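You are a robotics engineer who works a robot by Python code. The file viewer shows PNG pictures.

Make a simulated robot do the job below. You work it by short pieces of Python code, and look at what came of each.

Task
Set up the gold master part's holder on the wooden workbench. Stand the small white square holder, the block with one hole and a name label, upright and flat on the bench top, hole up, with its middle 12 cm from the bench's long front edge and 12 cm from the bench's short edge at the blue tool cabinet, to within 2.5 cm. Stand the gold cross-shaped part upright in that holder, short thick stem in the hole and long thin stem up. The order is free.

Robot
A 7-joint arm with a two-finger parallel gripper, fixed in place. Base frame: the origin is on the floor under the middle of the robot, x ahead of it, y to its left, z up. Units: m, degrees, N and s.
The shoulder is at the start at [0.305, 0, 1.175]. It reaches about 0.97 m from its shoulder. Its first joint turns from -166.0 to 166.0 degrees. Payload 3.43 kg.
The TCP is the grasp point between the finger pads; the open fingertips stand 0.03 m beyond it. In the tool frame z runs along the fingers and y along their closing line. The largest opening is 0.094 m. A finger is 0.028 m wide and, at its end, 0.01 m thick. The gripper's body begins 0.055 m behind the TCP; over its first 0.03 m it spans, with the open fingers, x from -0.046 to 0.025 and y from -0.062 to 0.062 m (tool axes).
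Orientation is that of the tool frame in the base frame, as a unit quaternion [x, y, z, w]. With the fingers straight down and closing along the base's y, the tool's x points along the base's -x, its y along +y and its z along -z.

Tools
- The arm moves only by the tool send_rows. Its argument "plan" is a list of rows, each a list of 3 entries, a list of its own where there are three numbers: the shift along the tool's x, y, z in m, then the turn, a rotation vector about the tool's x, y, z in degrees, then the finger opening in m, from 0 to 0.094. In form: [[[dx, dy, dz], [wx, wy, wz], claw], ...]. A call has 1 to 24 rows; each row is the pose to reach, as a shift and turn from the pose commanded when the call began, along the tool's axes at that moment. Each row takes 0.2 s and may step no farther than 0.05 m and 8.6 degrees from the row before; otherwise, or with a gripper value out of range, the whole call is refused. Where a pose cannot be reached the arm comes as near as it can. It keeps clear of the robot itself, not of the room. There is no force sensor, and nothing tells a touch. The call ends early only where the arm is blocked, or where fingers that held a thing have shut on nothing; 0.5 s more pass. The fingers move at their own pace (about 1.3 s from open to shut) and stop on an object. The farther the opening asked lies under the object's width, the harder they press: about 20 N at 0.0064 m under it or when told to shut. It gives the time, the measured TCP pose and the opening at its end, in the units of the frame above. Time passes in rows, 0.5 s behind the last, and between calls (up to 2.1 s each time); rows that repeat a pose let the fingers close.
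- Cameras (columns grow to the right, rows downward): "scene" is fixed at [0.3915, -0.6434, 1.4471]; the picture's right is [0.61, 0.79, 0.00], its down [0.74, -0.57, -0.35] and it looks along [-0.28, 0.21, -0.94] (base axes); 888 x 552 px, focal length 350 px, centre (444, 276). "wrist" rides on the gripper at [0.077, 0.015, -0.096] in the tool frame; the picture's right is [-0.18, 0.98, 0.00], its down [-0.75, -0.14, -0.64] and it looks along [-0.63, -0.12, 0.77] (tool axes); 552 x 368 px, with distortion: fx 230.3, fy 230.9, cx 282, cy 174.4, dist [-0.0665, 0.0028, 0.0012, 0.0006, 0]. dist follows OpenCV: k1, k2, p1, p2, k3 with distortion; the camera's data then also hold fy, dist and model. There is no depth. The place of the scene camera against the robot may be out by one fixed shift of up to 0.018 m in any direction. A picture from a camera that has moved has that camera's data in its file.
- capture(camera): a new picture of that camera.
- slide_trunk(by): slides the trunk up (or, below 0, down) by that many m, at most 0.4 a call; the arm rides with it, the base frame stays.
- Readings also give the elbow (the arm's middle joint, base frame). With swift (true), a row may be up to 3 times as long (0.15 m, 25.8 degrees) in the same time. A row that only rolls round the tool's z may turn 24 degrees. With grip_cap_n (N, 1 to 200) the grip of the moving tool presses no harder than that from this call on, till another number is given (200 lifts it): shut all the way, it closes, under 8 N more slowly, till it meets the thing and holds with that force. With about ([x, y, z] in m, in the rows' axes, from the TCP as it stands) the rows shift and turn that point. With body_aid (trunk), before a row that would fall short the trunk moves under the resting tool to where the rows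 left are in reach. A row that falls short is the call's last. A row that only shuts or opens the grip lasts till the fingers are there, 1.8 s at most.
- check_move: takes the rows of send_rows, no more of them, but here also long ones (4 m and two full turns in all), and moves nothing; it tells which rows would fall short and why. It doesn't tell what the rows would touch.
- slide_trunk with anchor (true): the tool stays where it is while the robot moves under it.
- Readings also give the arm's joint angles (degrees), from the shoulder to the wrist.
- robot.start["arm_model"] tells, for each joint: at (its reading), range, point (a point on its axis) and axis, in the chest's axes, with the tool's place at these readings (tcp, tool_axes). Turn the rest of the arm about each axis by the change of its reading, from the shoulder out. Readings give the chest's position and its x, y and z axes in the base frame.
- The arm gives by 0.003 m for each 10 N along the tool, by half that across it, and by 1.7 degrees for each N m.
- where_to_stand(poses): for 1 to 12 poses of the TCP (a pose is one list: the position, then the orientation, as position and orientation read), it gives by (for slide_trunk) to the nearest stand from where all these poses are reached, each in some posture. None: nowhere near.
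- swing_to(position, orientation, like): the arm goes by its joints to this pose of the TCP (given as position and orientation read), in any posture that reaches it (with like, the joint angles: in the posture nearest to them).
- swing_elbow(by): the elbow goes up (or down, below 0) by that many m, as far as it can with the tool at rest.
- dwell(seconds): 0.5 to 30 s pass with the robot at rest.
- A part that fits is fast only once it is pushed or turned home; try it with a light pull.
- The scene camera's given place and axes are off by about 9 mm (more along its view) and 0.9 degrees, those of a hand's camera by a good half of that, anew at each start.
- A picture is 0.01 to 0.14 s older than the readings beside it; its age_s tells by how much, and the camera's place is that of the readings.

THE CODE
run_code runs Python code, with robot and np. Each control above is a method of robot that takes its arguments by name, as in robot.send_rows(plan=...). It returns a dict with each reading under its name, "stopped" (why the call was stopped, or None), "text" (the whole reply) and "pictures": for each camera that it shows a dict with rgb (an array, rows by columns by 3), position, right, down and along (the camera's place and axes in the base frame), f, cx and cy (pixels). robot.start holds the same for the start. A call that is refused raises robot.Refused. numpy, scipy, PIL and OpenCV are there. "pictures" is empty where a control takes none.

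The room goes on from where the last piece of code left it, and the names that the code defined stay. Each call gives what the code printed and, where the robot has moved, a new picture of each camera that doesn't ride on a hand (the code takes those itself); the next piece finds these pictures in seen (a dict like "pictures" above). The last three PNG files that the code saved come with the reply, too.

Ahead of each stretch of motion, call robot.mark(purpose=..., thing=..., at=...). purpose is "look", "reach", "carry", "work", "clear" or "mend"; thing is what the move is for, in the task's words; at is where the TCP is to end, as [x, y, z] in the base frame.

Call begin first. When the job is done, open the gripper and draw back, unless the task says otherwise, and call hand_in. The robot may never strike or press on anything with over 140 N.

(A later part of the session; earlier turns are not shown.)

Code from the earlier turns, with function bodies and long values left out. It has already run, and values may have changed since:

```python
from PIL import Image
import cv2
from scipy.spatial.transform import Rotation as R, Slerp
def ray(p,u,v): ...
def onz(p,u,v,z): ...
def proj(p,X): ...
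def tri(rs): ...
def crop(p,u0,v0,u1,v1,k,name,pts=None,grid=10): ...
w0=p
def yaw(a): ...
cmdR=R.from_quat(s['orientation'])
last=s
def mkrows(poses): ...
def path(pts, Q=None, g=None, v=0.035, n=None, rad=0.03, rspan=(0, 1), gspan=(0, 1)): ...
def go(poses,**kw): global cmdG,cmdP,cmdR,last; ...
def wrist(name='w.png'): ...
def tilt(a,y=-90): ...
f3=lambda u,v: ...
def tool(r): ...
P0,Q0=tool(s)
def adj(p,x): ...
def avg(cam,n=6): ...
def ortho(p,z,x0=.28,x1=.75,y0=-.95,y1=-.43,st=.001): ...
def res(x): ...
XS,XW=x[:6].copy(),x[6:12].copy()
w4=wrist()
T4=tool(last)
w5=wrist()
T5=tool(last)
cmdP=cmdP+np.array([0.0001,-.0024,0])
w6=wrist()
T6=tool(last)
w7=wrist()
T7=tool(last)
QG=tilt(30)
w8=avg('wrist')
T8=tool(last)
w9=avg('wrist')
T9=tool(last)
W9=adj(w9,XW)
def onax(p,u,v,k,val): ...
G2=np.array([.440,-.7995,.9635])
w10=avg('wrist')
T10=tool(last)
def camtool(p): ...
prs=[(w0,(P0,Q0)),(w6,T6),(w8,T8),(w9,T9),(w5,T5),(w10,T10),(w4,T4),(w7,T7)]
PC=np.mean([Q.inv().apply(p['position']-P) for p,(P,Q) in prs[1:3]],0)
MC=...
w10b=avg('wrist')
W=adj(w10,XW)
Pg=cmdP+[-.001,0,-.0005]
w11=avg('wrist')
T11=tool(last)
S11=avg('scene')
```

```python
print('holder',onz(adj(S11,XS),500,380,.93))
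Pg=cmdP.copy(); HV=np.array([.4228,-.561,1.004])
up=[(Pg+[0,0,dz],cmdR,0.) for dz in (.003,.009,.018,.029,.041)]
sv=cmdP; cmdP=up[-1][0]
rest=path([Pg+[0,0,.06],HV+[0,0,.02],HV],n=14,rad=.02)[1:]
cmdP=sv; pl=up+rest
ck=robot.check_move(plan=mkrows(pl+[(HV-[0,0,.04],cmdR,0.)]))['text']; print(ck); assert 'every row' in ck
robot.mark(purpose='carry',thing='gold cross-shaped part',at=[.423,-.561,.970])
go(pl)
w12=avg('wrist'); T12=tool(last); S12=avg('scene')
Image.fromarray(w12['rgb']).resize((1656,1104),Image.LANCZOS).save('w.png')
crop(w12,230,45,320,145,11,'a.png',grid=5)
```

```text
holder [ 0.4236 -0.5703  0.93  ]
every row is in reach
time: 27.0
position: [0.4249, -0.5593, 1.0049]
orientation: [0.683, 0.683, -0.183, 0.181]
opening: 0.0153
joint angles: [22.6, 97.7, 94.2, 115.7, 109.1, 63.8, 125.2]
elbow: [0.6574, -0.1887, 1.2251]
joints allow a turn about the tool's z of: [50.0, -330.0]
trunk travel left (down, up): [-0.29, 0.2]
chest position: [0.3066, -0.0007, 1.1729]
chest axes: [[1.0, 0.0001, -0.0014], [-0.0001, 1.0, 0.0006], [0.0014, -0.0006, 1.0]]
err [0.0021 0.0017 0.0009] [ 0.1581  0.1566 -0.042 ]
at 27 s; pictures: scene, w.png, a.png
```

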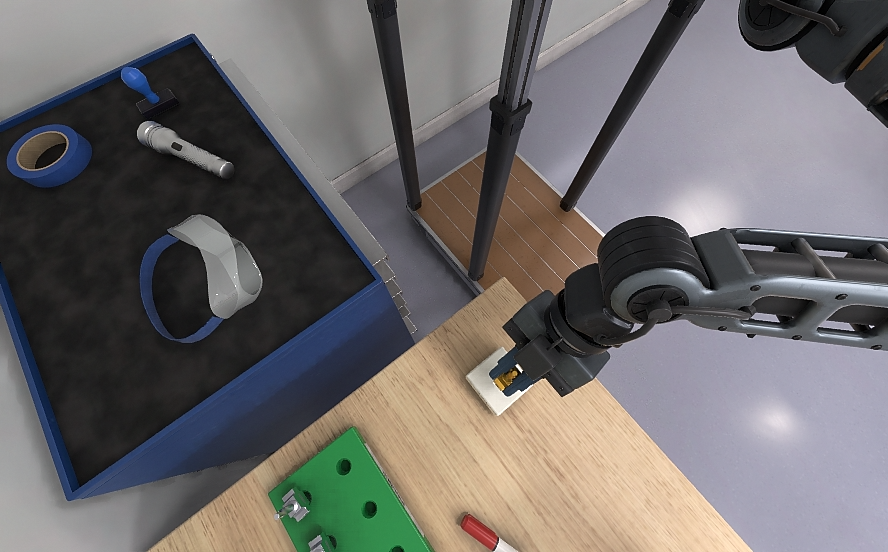

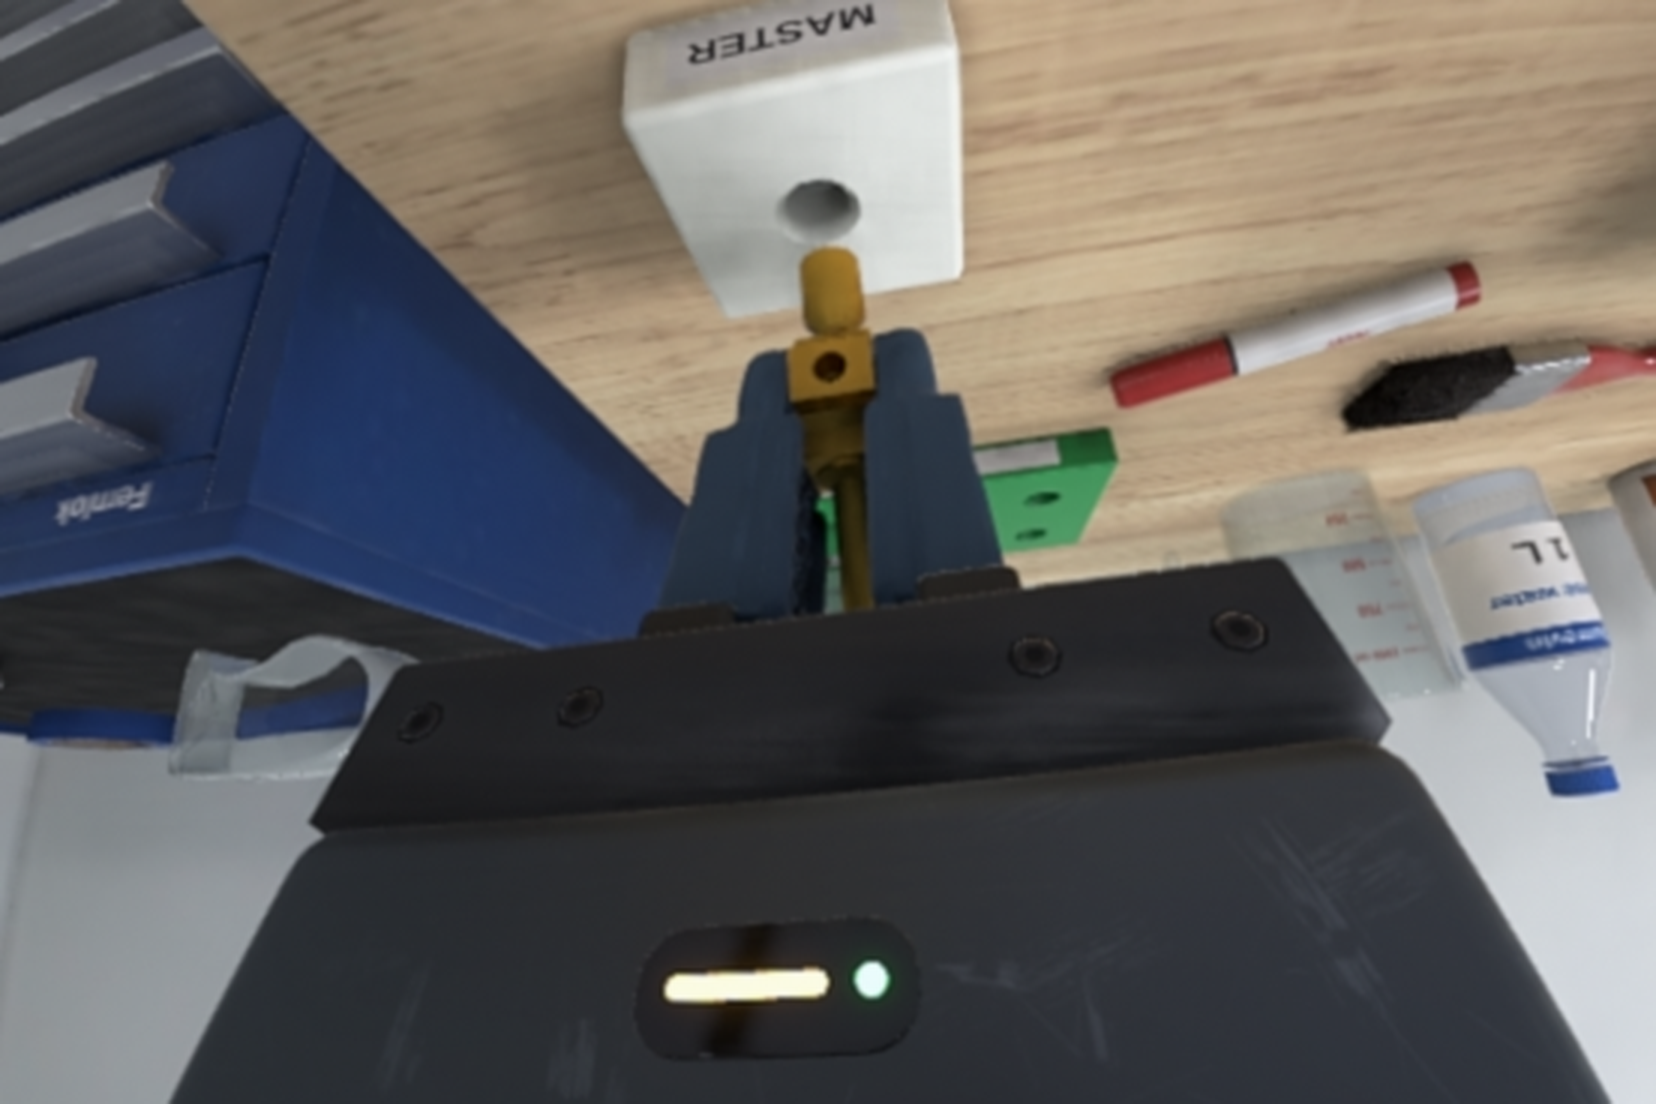

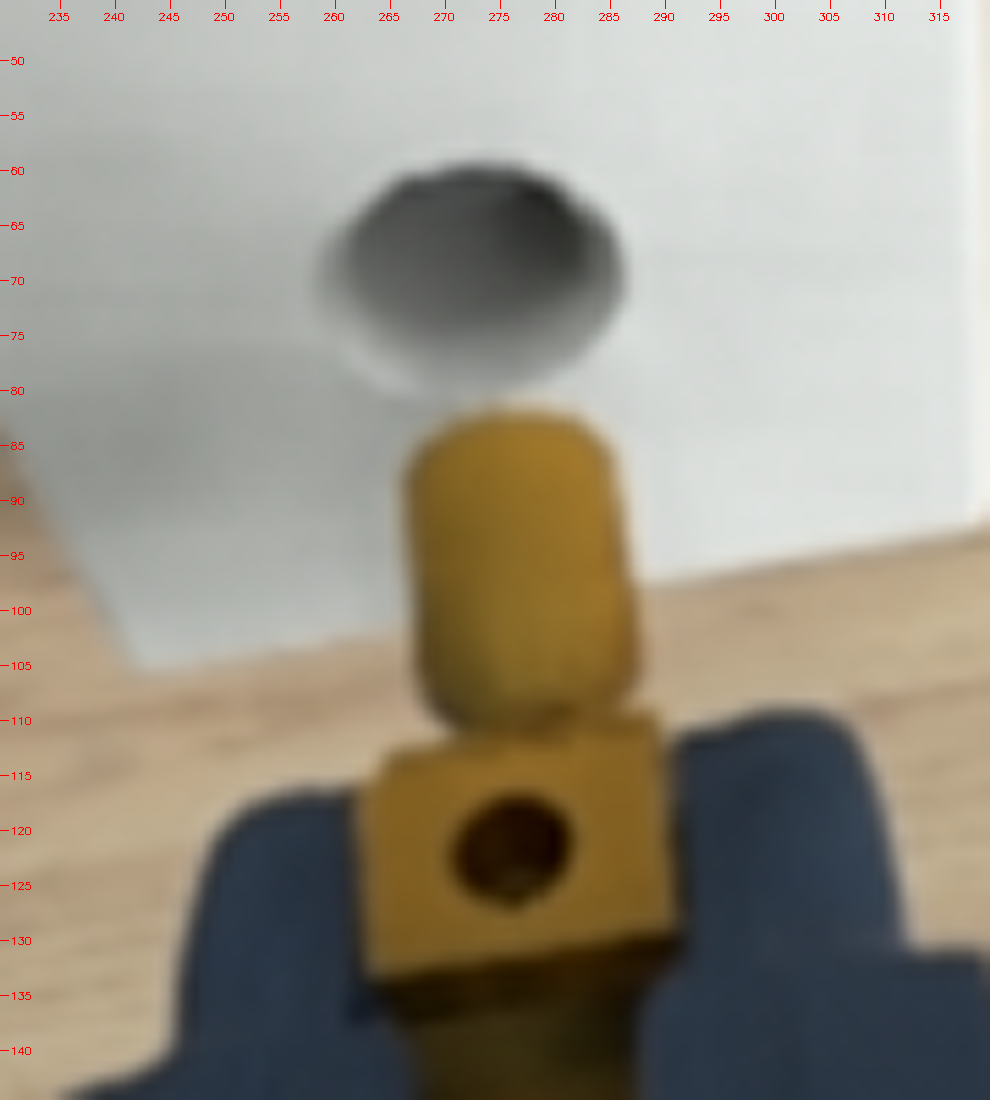

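```python
W11,W12=adj(w11,XW),adj(w12,XW)
for z in (.921,.922,.923):
    h=[onz(W11,*q,z) for q in [f3(574,369),(277.3,106.8),f3(1120,273)]]
    print('rack',z,h[1]-W11['position'],np.linalg.norm(h[0]-h[2])/2,(h[0]+h[2])/2-W11['position'])
for z in (.928,.929,.93,.931,.932):
    c=np.array([onz(W12,*f3(*q),z) for q in [(621,116),(958,42),(963,278),(725,319)]])
    print('holder',z,onz(W12,272.2,70.4,z)-W12['position'],c.mean(0)-W12['position'],np.linalg.norm(c-np.roll(c,1,0),axis=1))
SS=adj(S12,XS)
print('scene rack hole',onz(SS,370,509,.922),onz(SS,344,466,.922),'holder',onz(SS,500,380,.93))
print(camtool(w11)[0],T11[0],camtool(w12)[0],T12[0])
ax=onz(W11,277.3,106.8,.922)-W11['position']+W12['position']
print('axis',ax,'stem end',onax(W12,275.5,81.7,1,ax[1]+.0055),'width',onax(W12,266.5,93,1,ax[1]),onax(W12,286,91,1,ax[1]))
crop(S12,460,340,545,420,11,'a.png',grid=5)
crop(S12,330,450,390,525,11,'b.png',grid=5)
crop(S11,460,340,545,420,11,'c.png',grid=5)
```

```text
rack 0.921 [-0.0146 -0.1259 -0.0945] 0.06191807403312099 [-0.0141 -0.1258 -0.0945]
rack 0.922 [-0.0145 -0.1245 -0.0935] 0.061263135649845916 [-0.014  -0.1244 -0.0935]
rack 0.923 [-0.0143 -0.1232 -0.0925] 0.06060819726657085 [-0.0138 -0.1231 -0.0925]
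holder 0.928 [-0.0164 -0.1273 -0.1284] [-0.0159 -0.1261 -0.1284] [0.0691 0.0683 0.0698 0.0693]
holder 0.929 [-0.0162 -0.1263 -0.1274] [-0.0158 -0.1251 -0.1274] [0.0686 0.0678 0.0692 0.0688]
holder 0.93 [-0.0161 -0.1253 -0.1264] [-0.0157 -0.1241 -0.1264] [0.068  0.0672 0.0687 0.0682]
holder 0.931 [-0.016  -0.1243 -0.1254] [-0.0156 -0.1231 -0.1254] [0.0675 0.0667 0.0682 0.0677]
holder 0.932 [-0.0159 -0.1234 -0.1244] [-0.0154 -0.1221 -0.1244] [0.0669 0.0662 0.0676 0.0672]
scene rack hole [ 0.4403 -0.8074  0.922 ] [ 0.3776 -0.8072  0.922 ] holder [ 0.4236 -0.5703  0.93  ]
[ 0.4407 -0.7999  0.9644] [ 0.4397 -0.7992  0.9644] [ 0.4259 -0.5599  1.0052] [ 0.4249 -0.5593  1.0049]
axis [ 0.4272 -0.5697  0.9629] stem end [ 0.4278 -0.5642  0.9466] width [ 0.4203 -0.5697  0.9498] [ 0.4336 -0.5697  0.9511]
at 27 s; pictures: a.png, b.png, c.png
```

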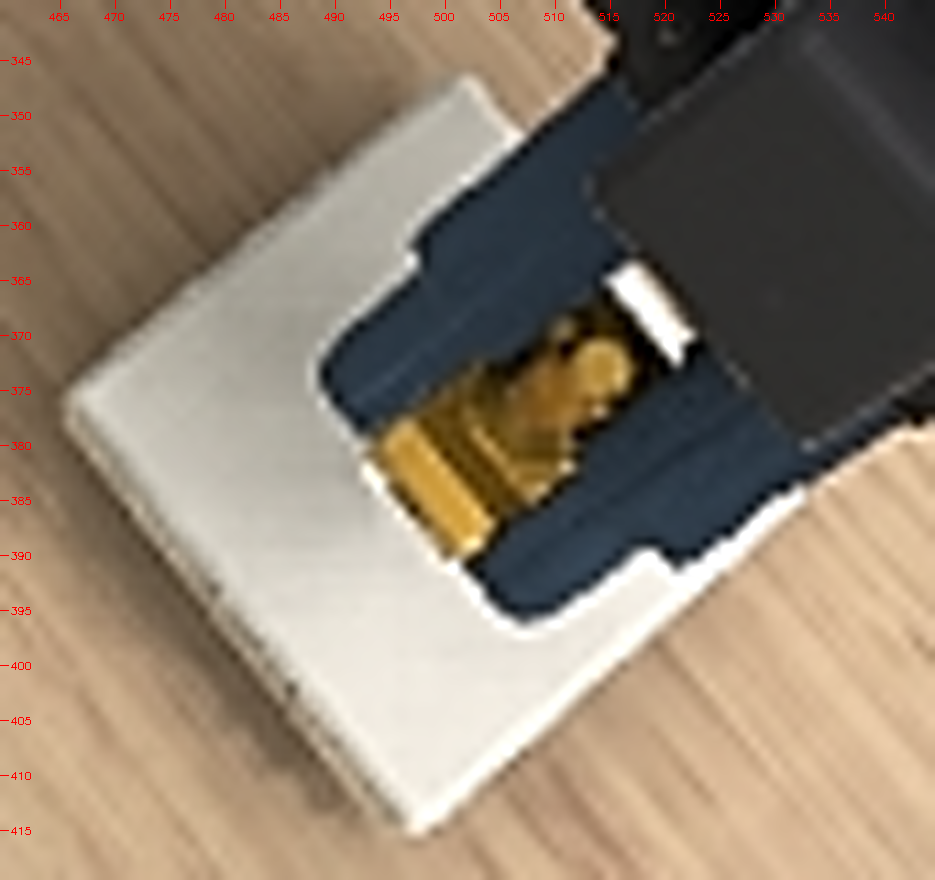

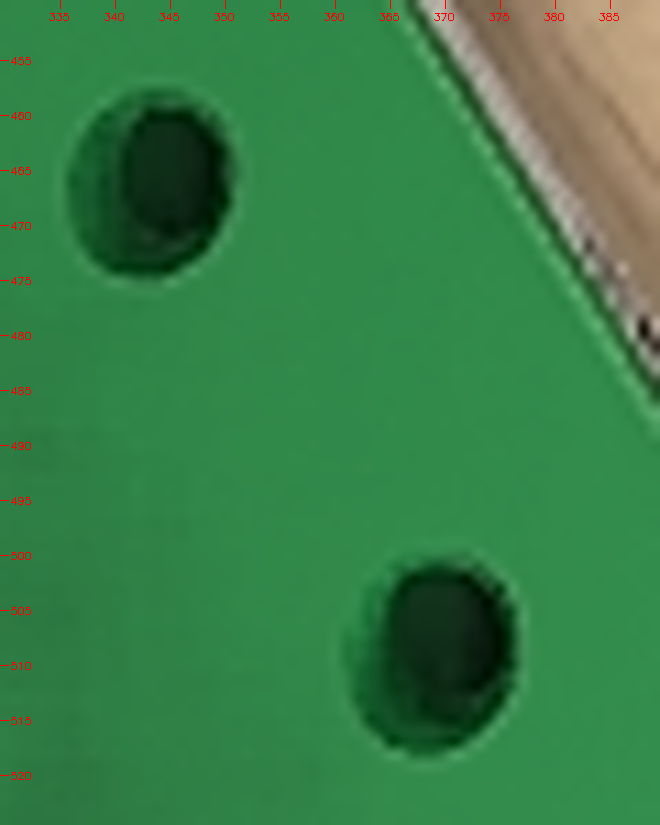

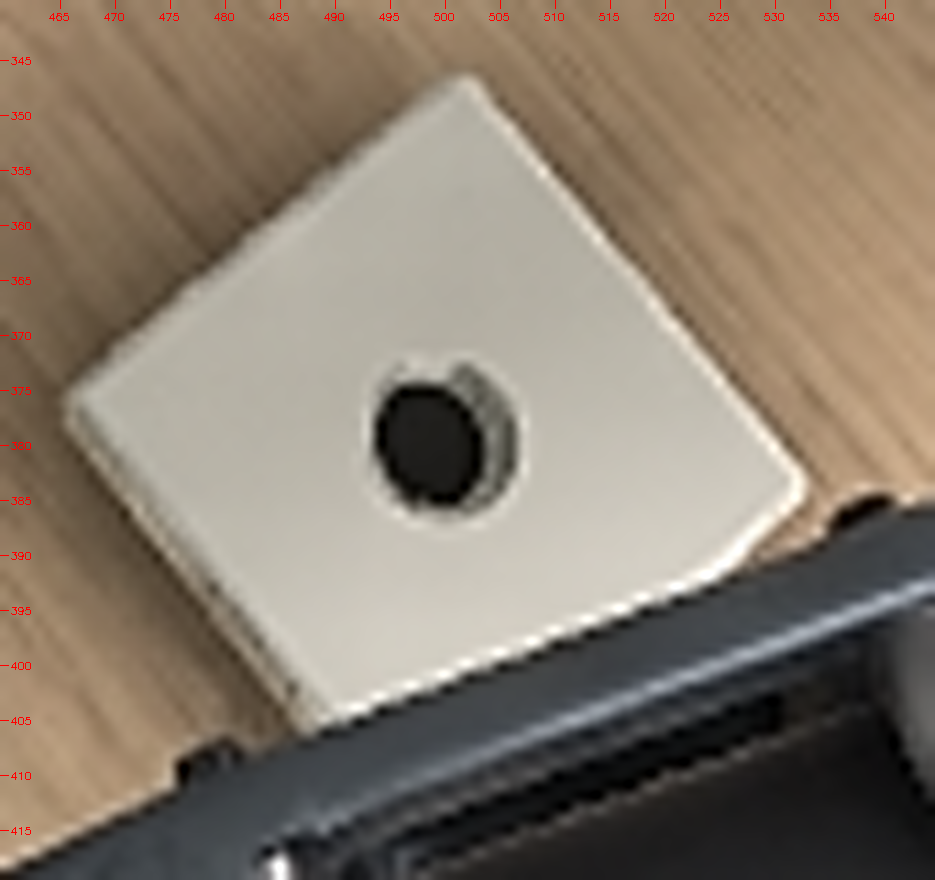

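```python
B=cmdP+[-.0017,-.001,0]
robot.mark(purpose='carry',thing='gold cross-shaped part',at=[.423,-.5605,.969])
go([(B+[0,0,-dz],cmdR,0.) for dz in (.004,.011,.017,.020)])
w13=avg('wrist'); T13=tool(last); print(camtool(w13)[0])
crop(w13,230,45,320,145,11,'a.png',grid=5)
```

```text
time: 28.0
position: [0.4209, -0.5626, 0.9882]
orientation: [0.683, 0.682, -0.185, 0.182]
opening: 0.0153
joint angles: [23.3, 96.3, 95.9, 115.5, 111.6, 63.1, 124.2]
elbow: [0.6593, -0.1944, 1.214]
joints allow a turn about the tool's z of: [50.0, -340.0]
trunk travel left (down, up): [-0.29, 0.2]
chest position: [0.3065, -0.0004, 1.1731]
chest axes: [[1.0, 0.0, -0.0013], [0.0, 1.0, 0.0004], [0.0013, -0.0004, 1.0]]
err [-0.0002 -0.0006  0.0042] [-0.0978  0.2139 -0.1413]
[ 0.4212 -0.564   0.9884]
at 28 s; pictures: scene, a.png
```

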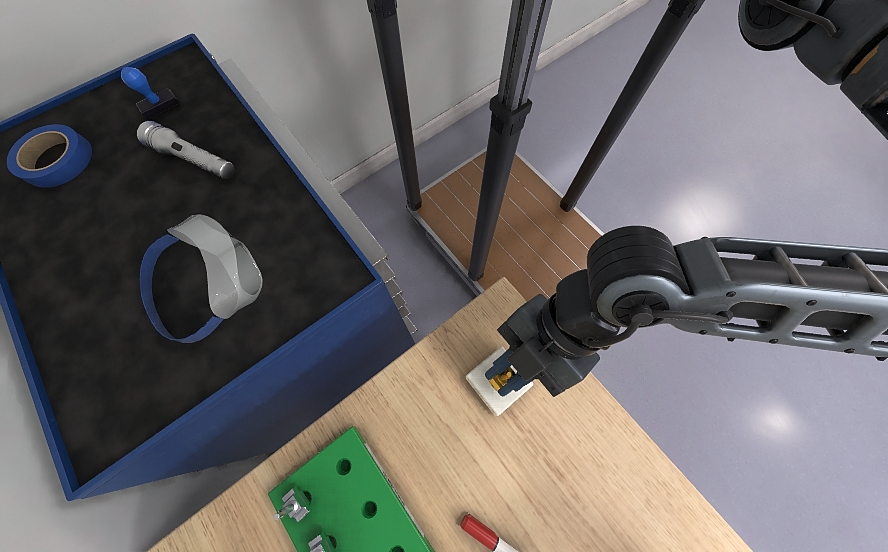

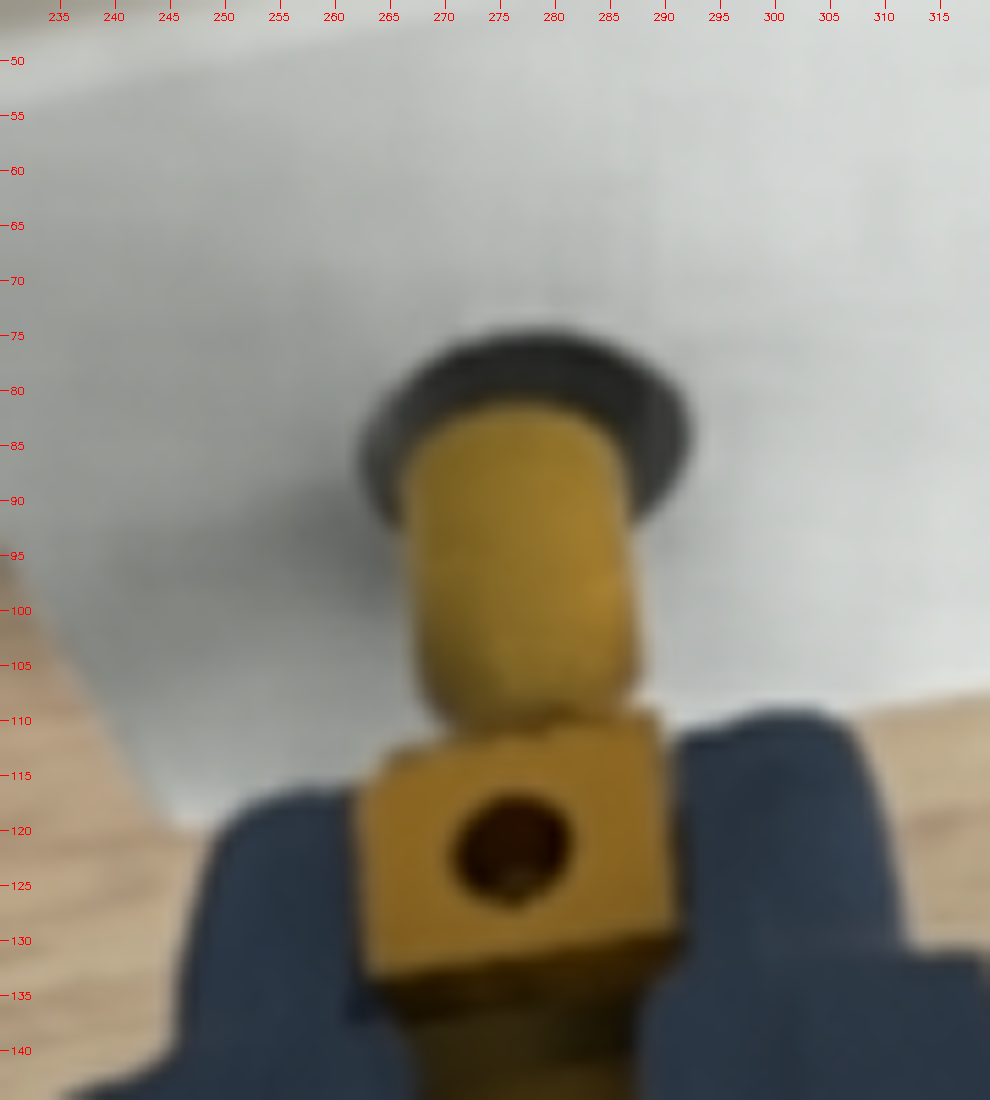

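```python
W13=adj(w13,XW)
Image.fromarray(w13['rgb']).resize((1656,1104),Image.LANCZOS).save('w.png')
# subpixel silhouette edges of the holder (white against wood), by colour
from scipy.ndimage import map_coordinates
def edges(W,H,z=.929):
    im=W['rgb'].astype(float); ch=(im[...,0]-im[...,2])/(im.sum(2)+1)
    out={}
    for nm,n,t in (('-x',[-1,0,0],[0,1,0]),('+x',[1,0,0],[0,1,0]),('-y',[0,-1,0],[1,0,0])):
        n,t=np.array(n),np.array(t); vals=[]
        for a in (np.linspace(-.025,.025,11) if nm!='-y' else (-.03,-.028,.026,.028,.03)):
            ds=np.linspace(.029,.041,121); X=np.array([H[0],H[1],z])+ds[:,None]*n+a*t
            uv=proj(W,X); c=map_coordinates(ch,[uv[:,1],uv[:,0]],order=1)
            lo,hi=c[:15].mean(),c[-15:].mean(); vals.append(ds[np.argmax(c>(lo+hi)/2)])
        out[nm]=np.median(vals)
    return out
for nm,W in (('12',W12),('13',W13)):
  for z in (.927,.928,.929,.930):
    e=edges(W,[.4245,-.571],z); wd=e['-x']+e['+x']
    cx=.4245+(e['+x']-e['-x'])/2; cy=-.571-e['-y']+wd/2
    print(nm,z,'w',round(wd,4),np.array([cx,cy,z])-W['position'],[round(cx,4),round(cy,4)])
for z in (.928,.929,.93): print(onz(W13,277.2,85.3,z)-W13['position'],np.linalg.norm(onz(W13,262,87,z)-onz(W13,292.5,84,z)),onz(W13,277,74.5,z)-W13['position'])
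print(np.linalg.norm(onz(W11,261.7,108.5,.922)-onz(W11,293,105,.922)),onz(W11,277,96.5,.922)-W11['position'])
S13=avg('scene'); crop(S13,460,340,545,420,11,'a.png',grid=5)
```

```text
12 0.927 w 0.0702 [-0.0162 -0.1274 -0.1294] [np.float64(0.4254), np.float64(-0.5725)]
12 0.928 w 0.0697 [-0.0161 -0.1264 -0.1284] [np.float64(0.4256), np.float64(-0.5715)]
12 0.929 w 0.0691 [-0.016  -0.1254 -0.1274] [np.float64(0.4256), np.float64(-0.5706)]
12 0.93 w 0.0686 [-0.0158 -0.1245 -0.1264] [np.float64(0.4258), np.float64(-0.5696)]
13 0.927 w 0.0701 [-0.0135 -0.1255 -0.1121] [np.float64(0.4236), np.float64(-0.5744)]
13 0.928 w 0.0695 [-0.0134 -0.1247 -0.1111] [np.float64(0.4236), np.float64(-0.5736)]
13 0.929 w 0.069 [-0.0132 -0.1235 -0.1101] [np.float64(0.4238), np.float64(-0.5725)]
13 0.93 w 0.0682 [-0.0131 -0.1224 -0.1091] [np.float64(0.4239), np.float64(-0.5714)]
[-0.0137 -0.1253 -0.1111] 0.021083585399066417 [-0.012  -0.1154 -0.1111]
[-0.0135 -0.1242 -0.1101] 0.02089387137145178 [-0.0119 -0.1143 -0.1101]
[-0.0134 -0.123  -0.1091] 0.02070415734383709 [-0.0118 -0.1133 -0.1091]
0.02064638844304943 [-0.0128 -0.1144 -0.0935]
at 28 s; pictures: w.png, a.png
```

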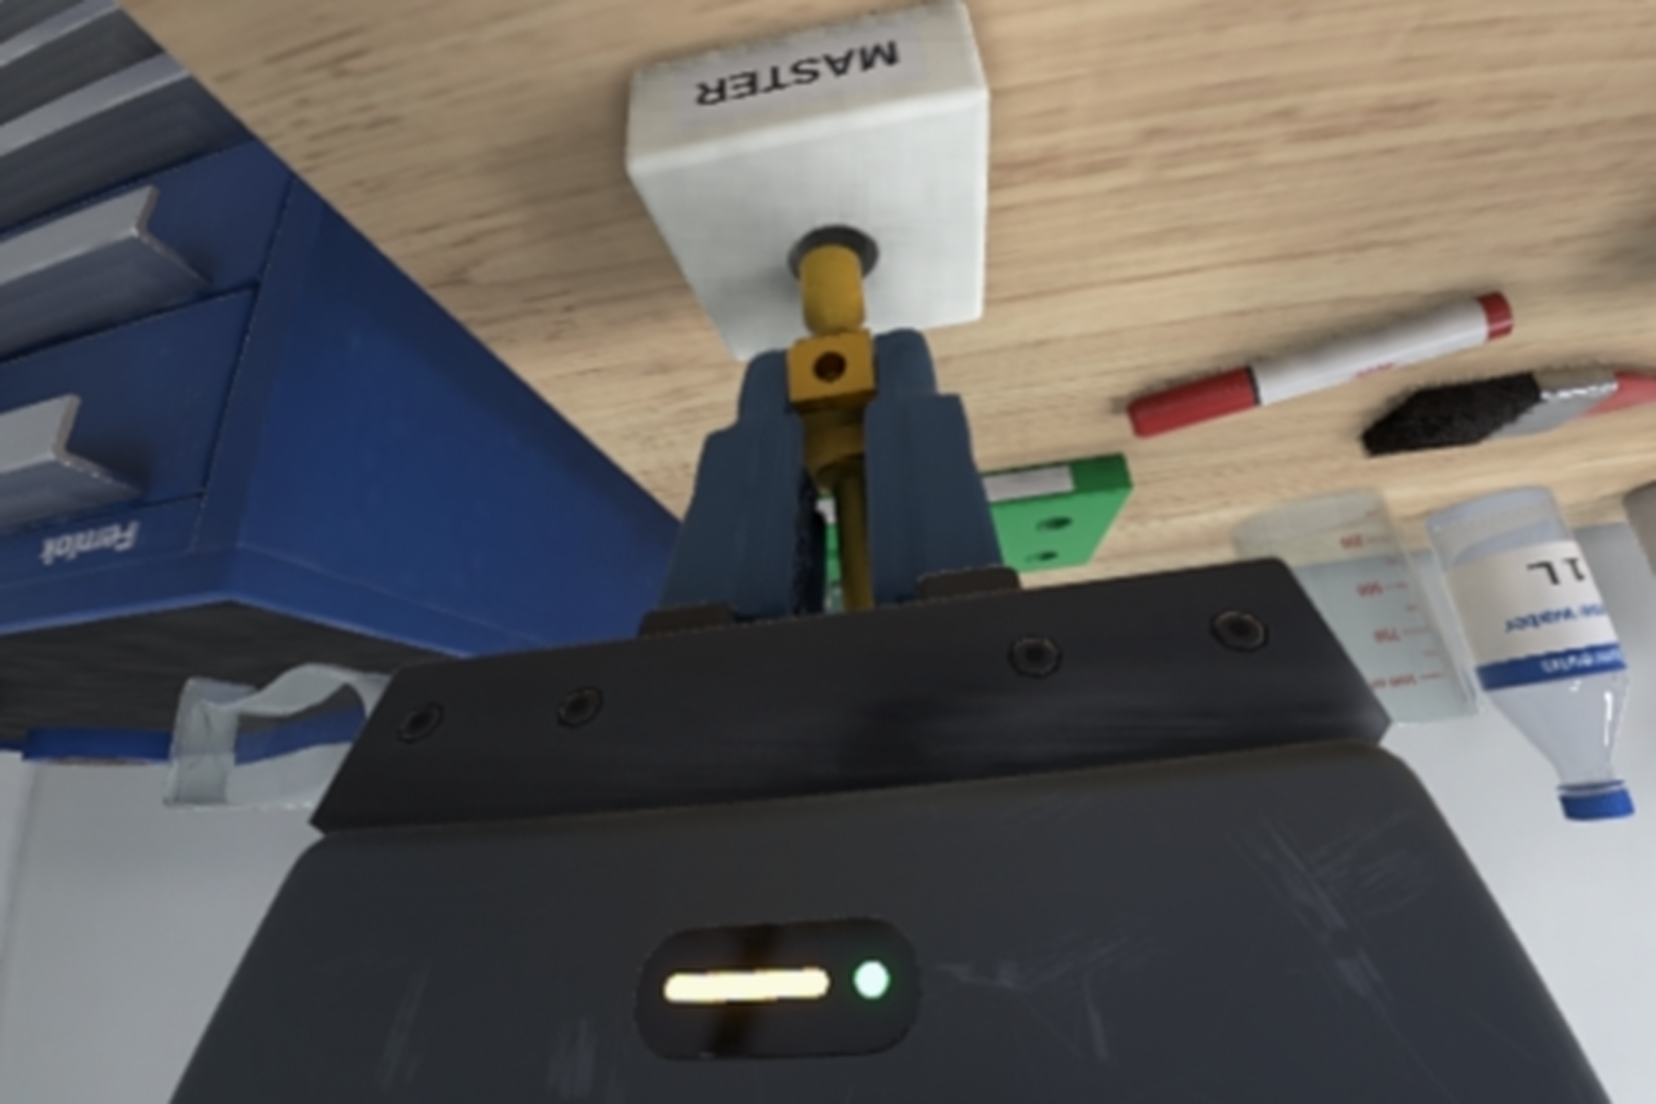

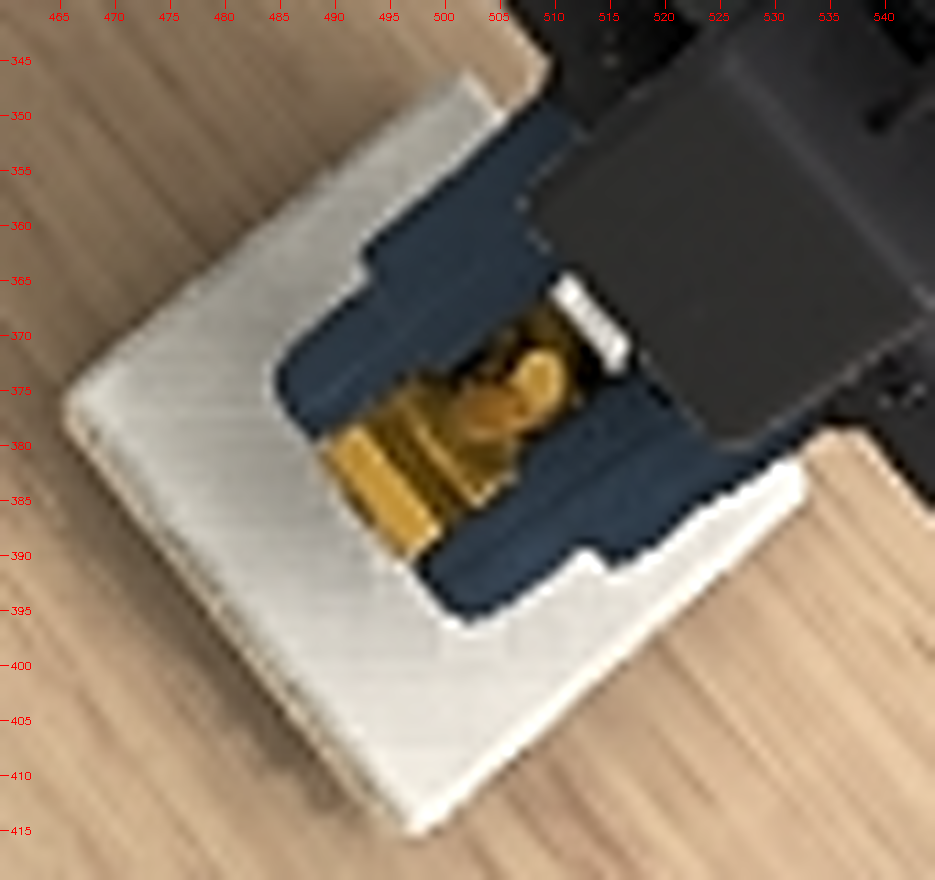

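```python
SS=adj(S13,XS); d=onz(SS,499.7,379.3,.929)-onz(SS,508.3,374,1.0223); print('scene offset',d)
assert np.abs(d[:2]).max()<.0035
B=cmdP+[.0008,(.0012+d[1])/2,0]
go([(B+[0,0,-dz],cmdR,0.) for dz in (.001,.004,.008,.0115,.0135)])
w14=avg('wrist'); T14=tool(last); print(camtool(w14)[0])
Image.fromarray(w14['rgb']).resize((1656,1104),Image.LANCZOS).save('w.png')
crop(w14,230,65,320,165,11,'a.png',grid=5)
S14=avg('scene'); crop(S14,460,340,545,420,11,'b.png',grid=5)
```

```text
scene offset [ 0.0014  0.003  -0.0933]
time: 29.3
position: [0.4226, -0.559, 0.9807]
orientation: [0.682, 0.682, -0.188, 0.187]
opening: 0.0158
joint angles: [22.6, 95.6, 96.7, 116.4, 113.6, 62.4, 123.5]
elbow: [0.6615, -0.192, 1.2069]
joints allow a turn about the tool's z of: [60.0, -340.0]
trunk travel left (down, up): [-0.29, 0.2]
chest position: [0.3064, 0.001, 1.1727]
chest axes: [[1.0, 0.0001, -0.0011], [-0.0001, 1.0, -0.0002], [0.0011, 0.0002, 1.0]]
err [0.0007 0.0009 0.0102] [-0.7447  0.0782 -0.021 ]
[ 0.4226 -0.5598  0.9806]
at 29 s; pictures: scene, w.png, a.png, b.png
```

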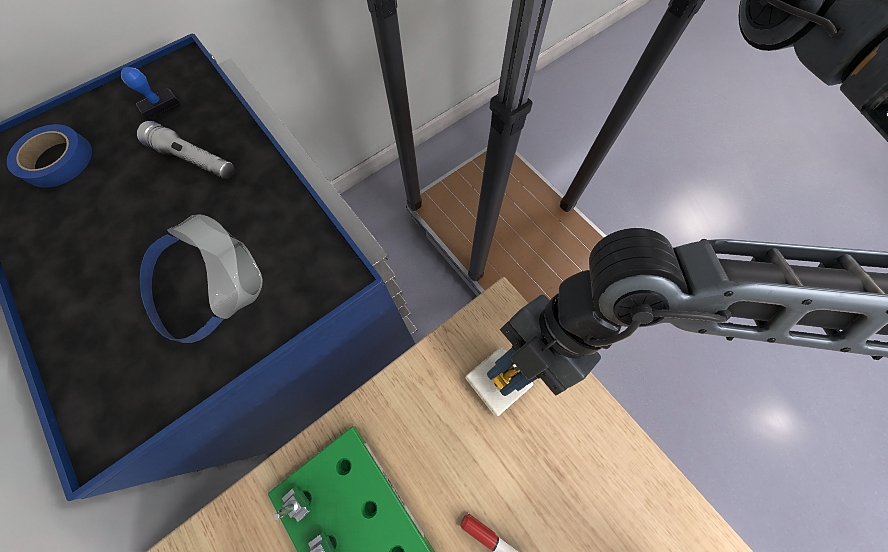

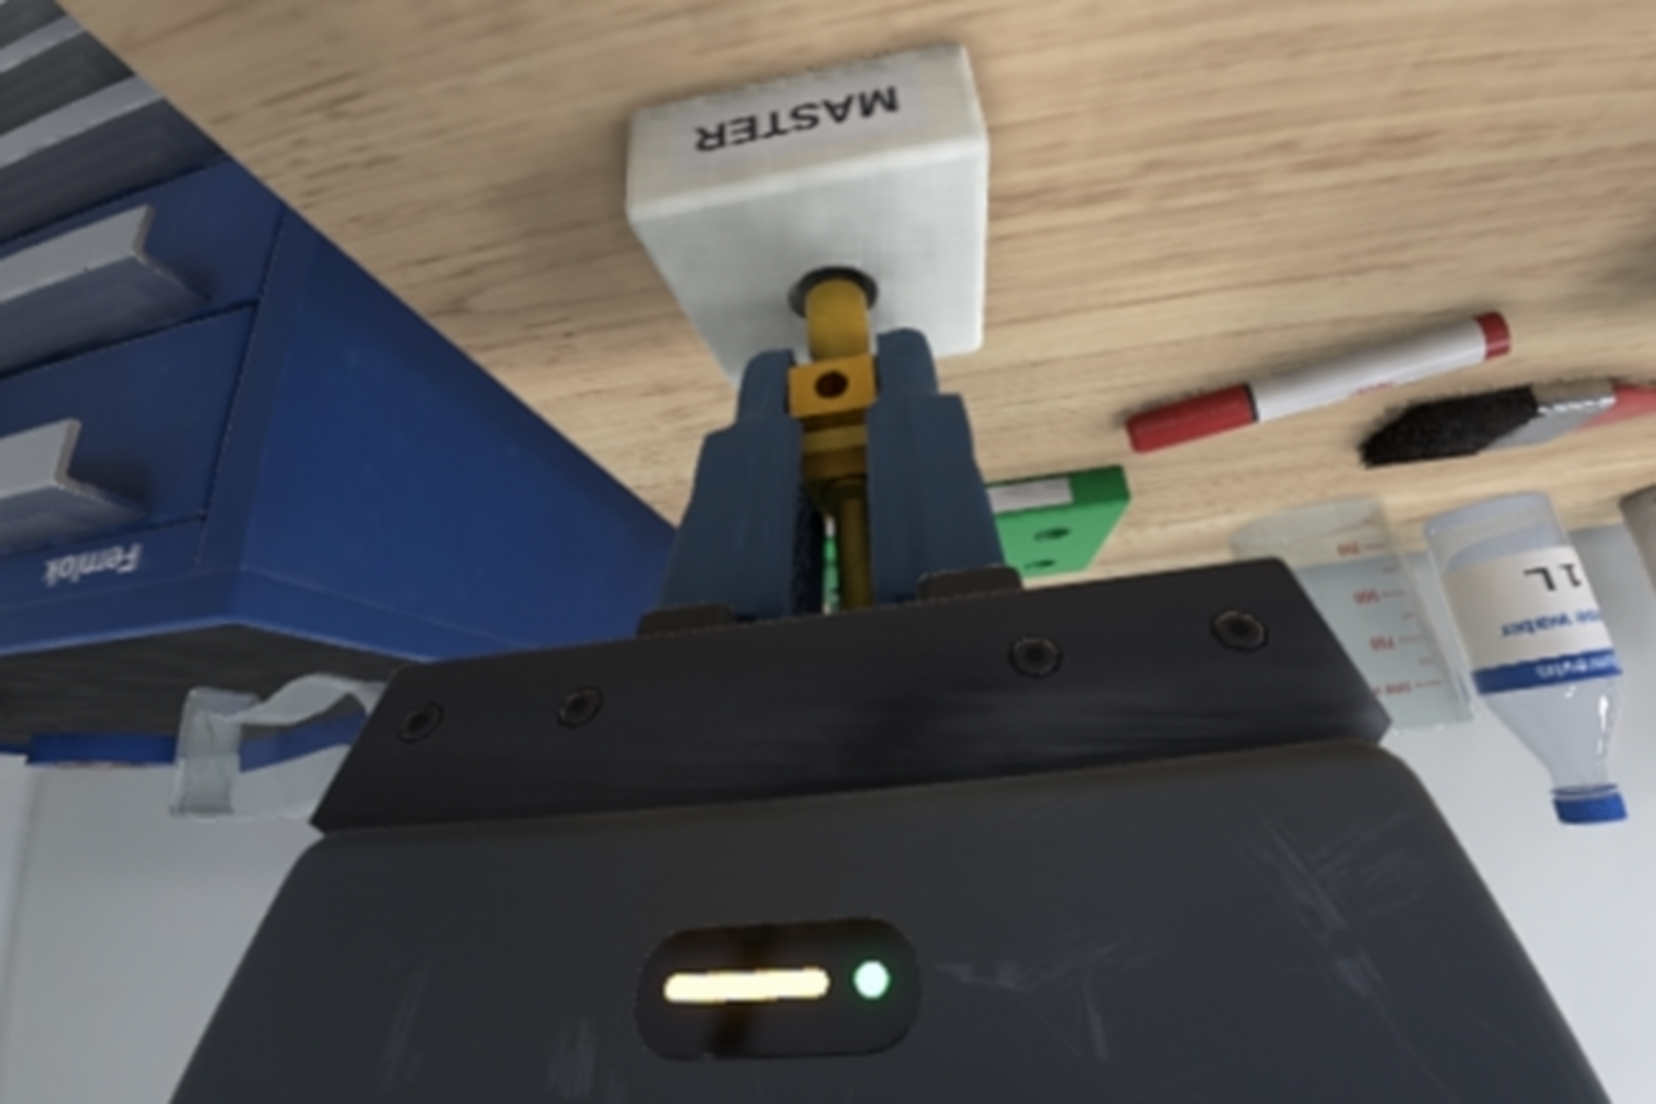

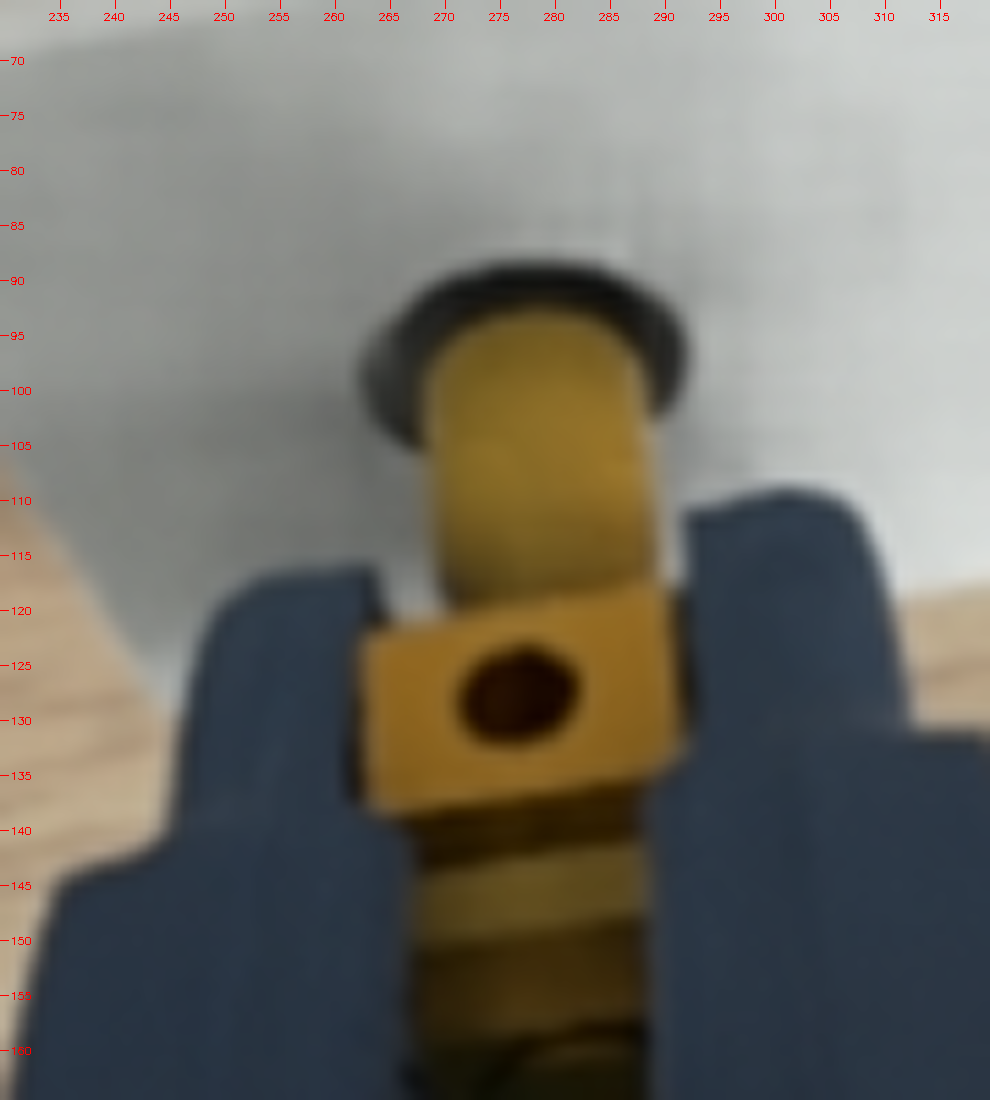

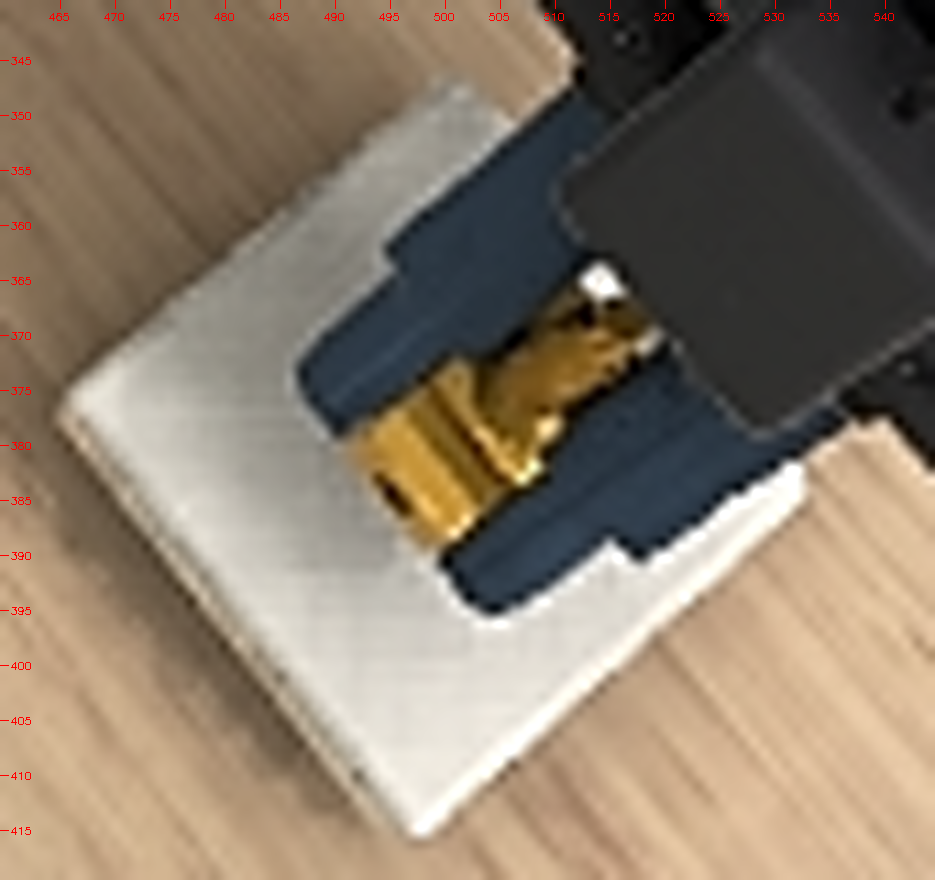

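```python
import matplotlib
matplotlib.use('Agg')
import matplotlib.pyplot as plt
def prof(p,a,b,wd,n=400):
    a,b=np.array(a,float),np.array(b,float); t=np.linspace(0,1,n); uv=a+t[:,None]*(b-a); nn=np.array([b[1]-a[1],a[0]-b[0]]); nn/=np.linalg.norm(nn)
    return uv,np.mean([np.stack([map_coordinates(p['rgb'][...,k].astype(float),[(uv+o*nn)[:,1],(uv+o*nn)[:,0]],order=3) for k in range(3)],1) for o in np.linspace(-wd,wd,7)],0)
def strip(p,a,b,hw,k):
    a,b=np.array(a,float),np.array(b,float); L=np.linalg.norm(b-a); d=(b-a)/L; nn=np.array([-d[1],d[0]])
    T,O=np.meshgrid(np.arange(0,L,1/k),np.arange(-hw,hw,1/k)); uv=(a+T[...,None]*d+O[...,None]*nn).astype(np.float32)
    return cv2.remap(p['rgb'],uv[...,0],uv[...,1],cv2.INTER_CUBIC)
fig,axs=plt.subplots(2,1,figsize=(16,10))
for a_,p in zip(axs,(w13,w14)):
    a_.imshow((255*(strip(p,(276,70),(280,180),17,10)/255.)**.7).astype(np.uint8),extent=(70,180,-17,17)); a_.set_xticks(range(70,181,5))
plt.tight_layout(); plt.savefig('a.png'); plt.close()
fig,axs=plt.subplots(3,1,figsize=(14,14))
for a_,p in zip(axs,(S12,S13,S14)):
    o=ortho(adj(p,XS),.97,.408,.440,-.60,-.53,.0001); a_.imshow((255*(np.transpose(o[::-1],(1,0,2))/255.)**.7).astype(np.uint8),extent=(-600,-530,440,408)); a_.set_xticks(range(-600,-530,2))
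plt.tight_layout(); plt.savefig('b.png'); plt.close()
```

```text
Traceback (most recent call last):
  File "code27", line 1, in <module>
    import matplotlib
ModuleNotFoundError: No module named 'matplotlib'
at 29 s; pictures: none, as the robot has not moved
```

```python
def strip(p,a,b,hw,k):
    a,b=np.array(a,float),np.array(b,float); L=np.linalg.norm(b-a); d=(b-a)/L; nn=np.array([-d[1],d[0]])
    T,O=np.meshgrid(np.arange(0,L,1/k),np.arange(-hw,hw,1/k)); uv=(a+T[...,None]*d+O[...,None]*nn).astype(np.float32)
    return cv2.remap(p['rgb'],uv[...,0],uv[...,1],cv2.INTER_CUBIC)
def ticks(im,v0,k,st):
    im=np.ascontiguousarray((255*(im/255.)**.7).astype(np.uint8))
    for i in range(0,im.shape[1],int(st*k)):
        cv2.line(im,(i,0),(i,25),(255,0,0),1); cv2.putText(im,str(int(v0+i/k)),(i-12,38),0,.35,(255,0,0),1)
    return im
ws=lambda p:ticks(strip(p,(276,70),(280,180),17,12),70,12,5)
ss=lambda p:ticks(np.transpose(ortho(adj(p,XS),.97,.410,.438,-.60,-.53,.00005)[::-1],(1,0,2)),-600,20,2)[80:-60]
Image.fromarray(np.vstack([ws(w13),ws(w14)])).save('a.png')
Image.fromarray(np.vstack([ss(S12),ss(S13),ss(S14)])).save('b.png')
```

```text
at 29 s; pictures: a.png, b.png
```

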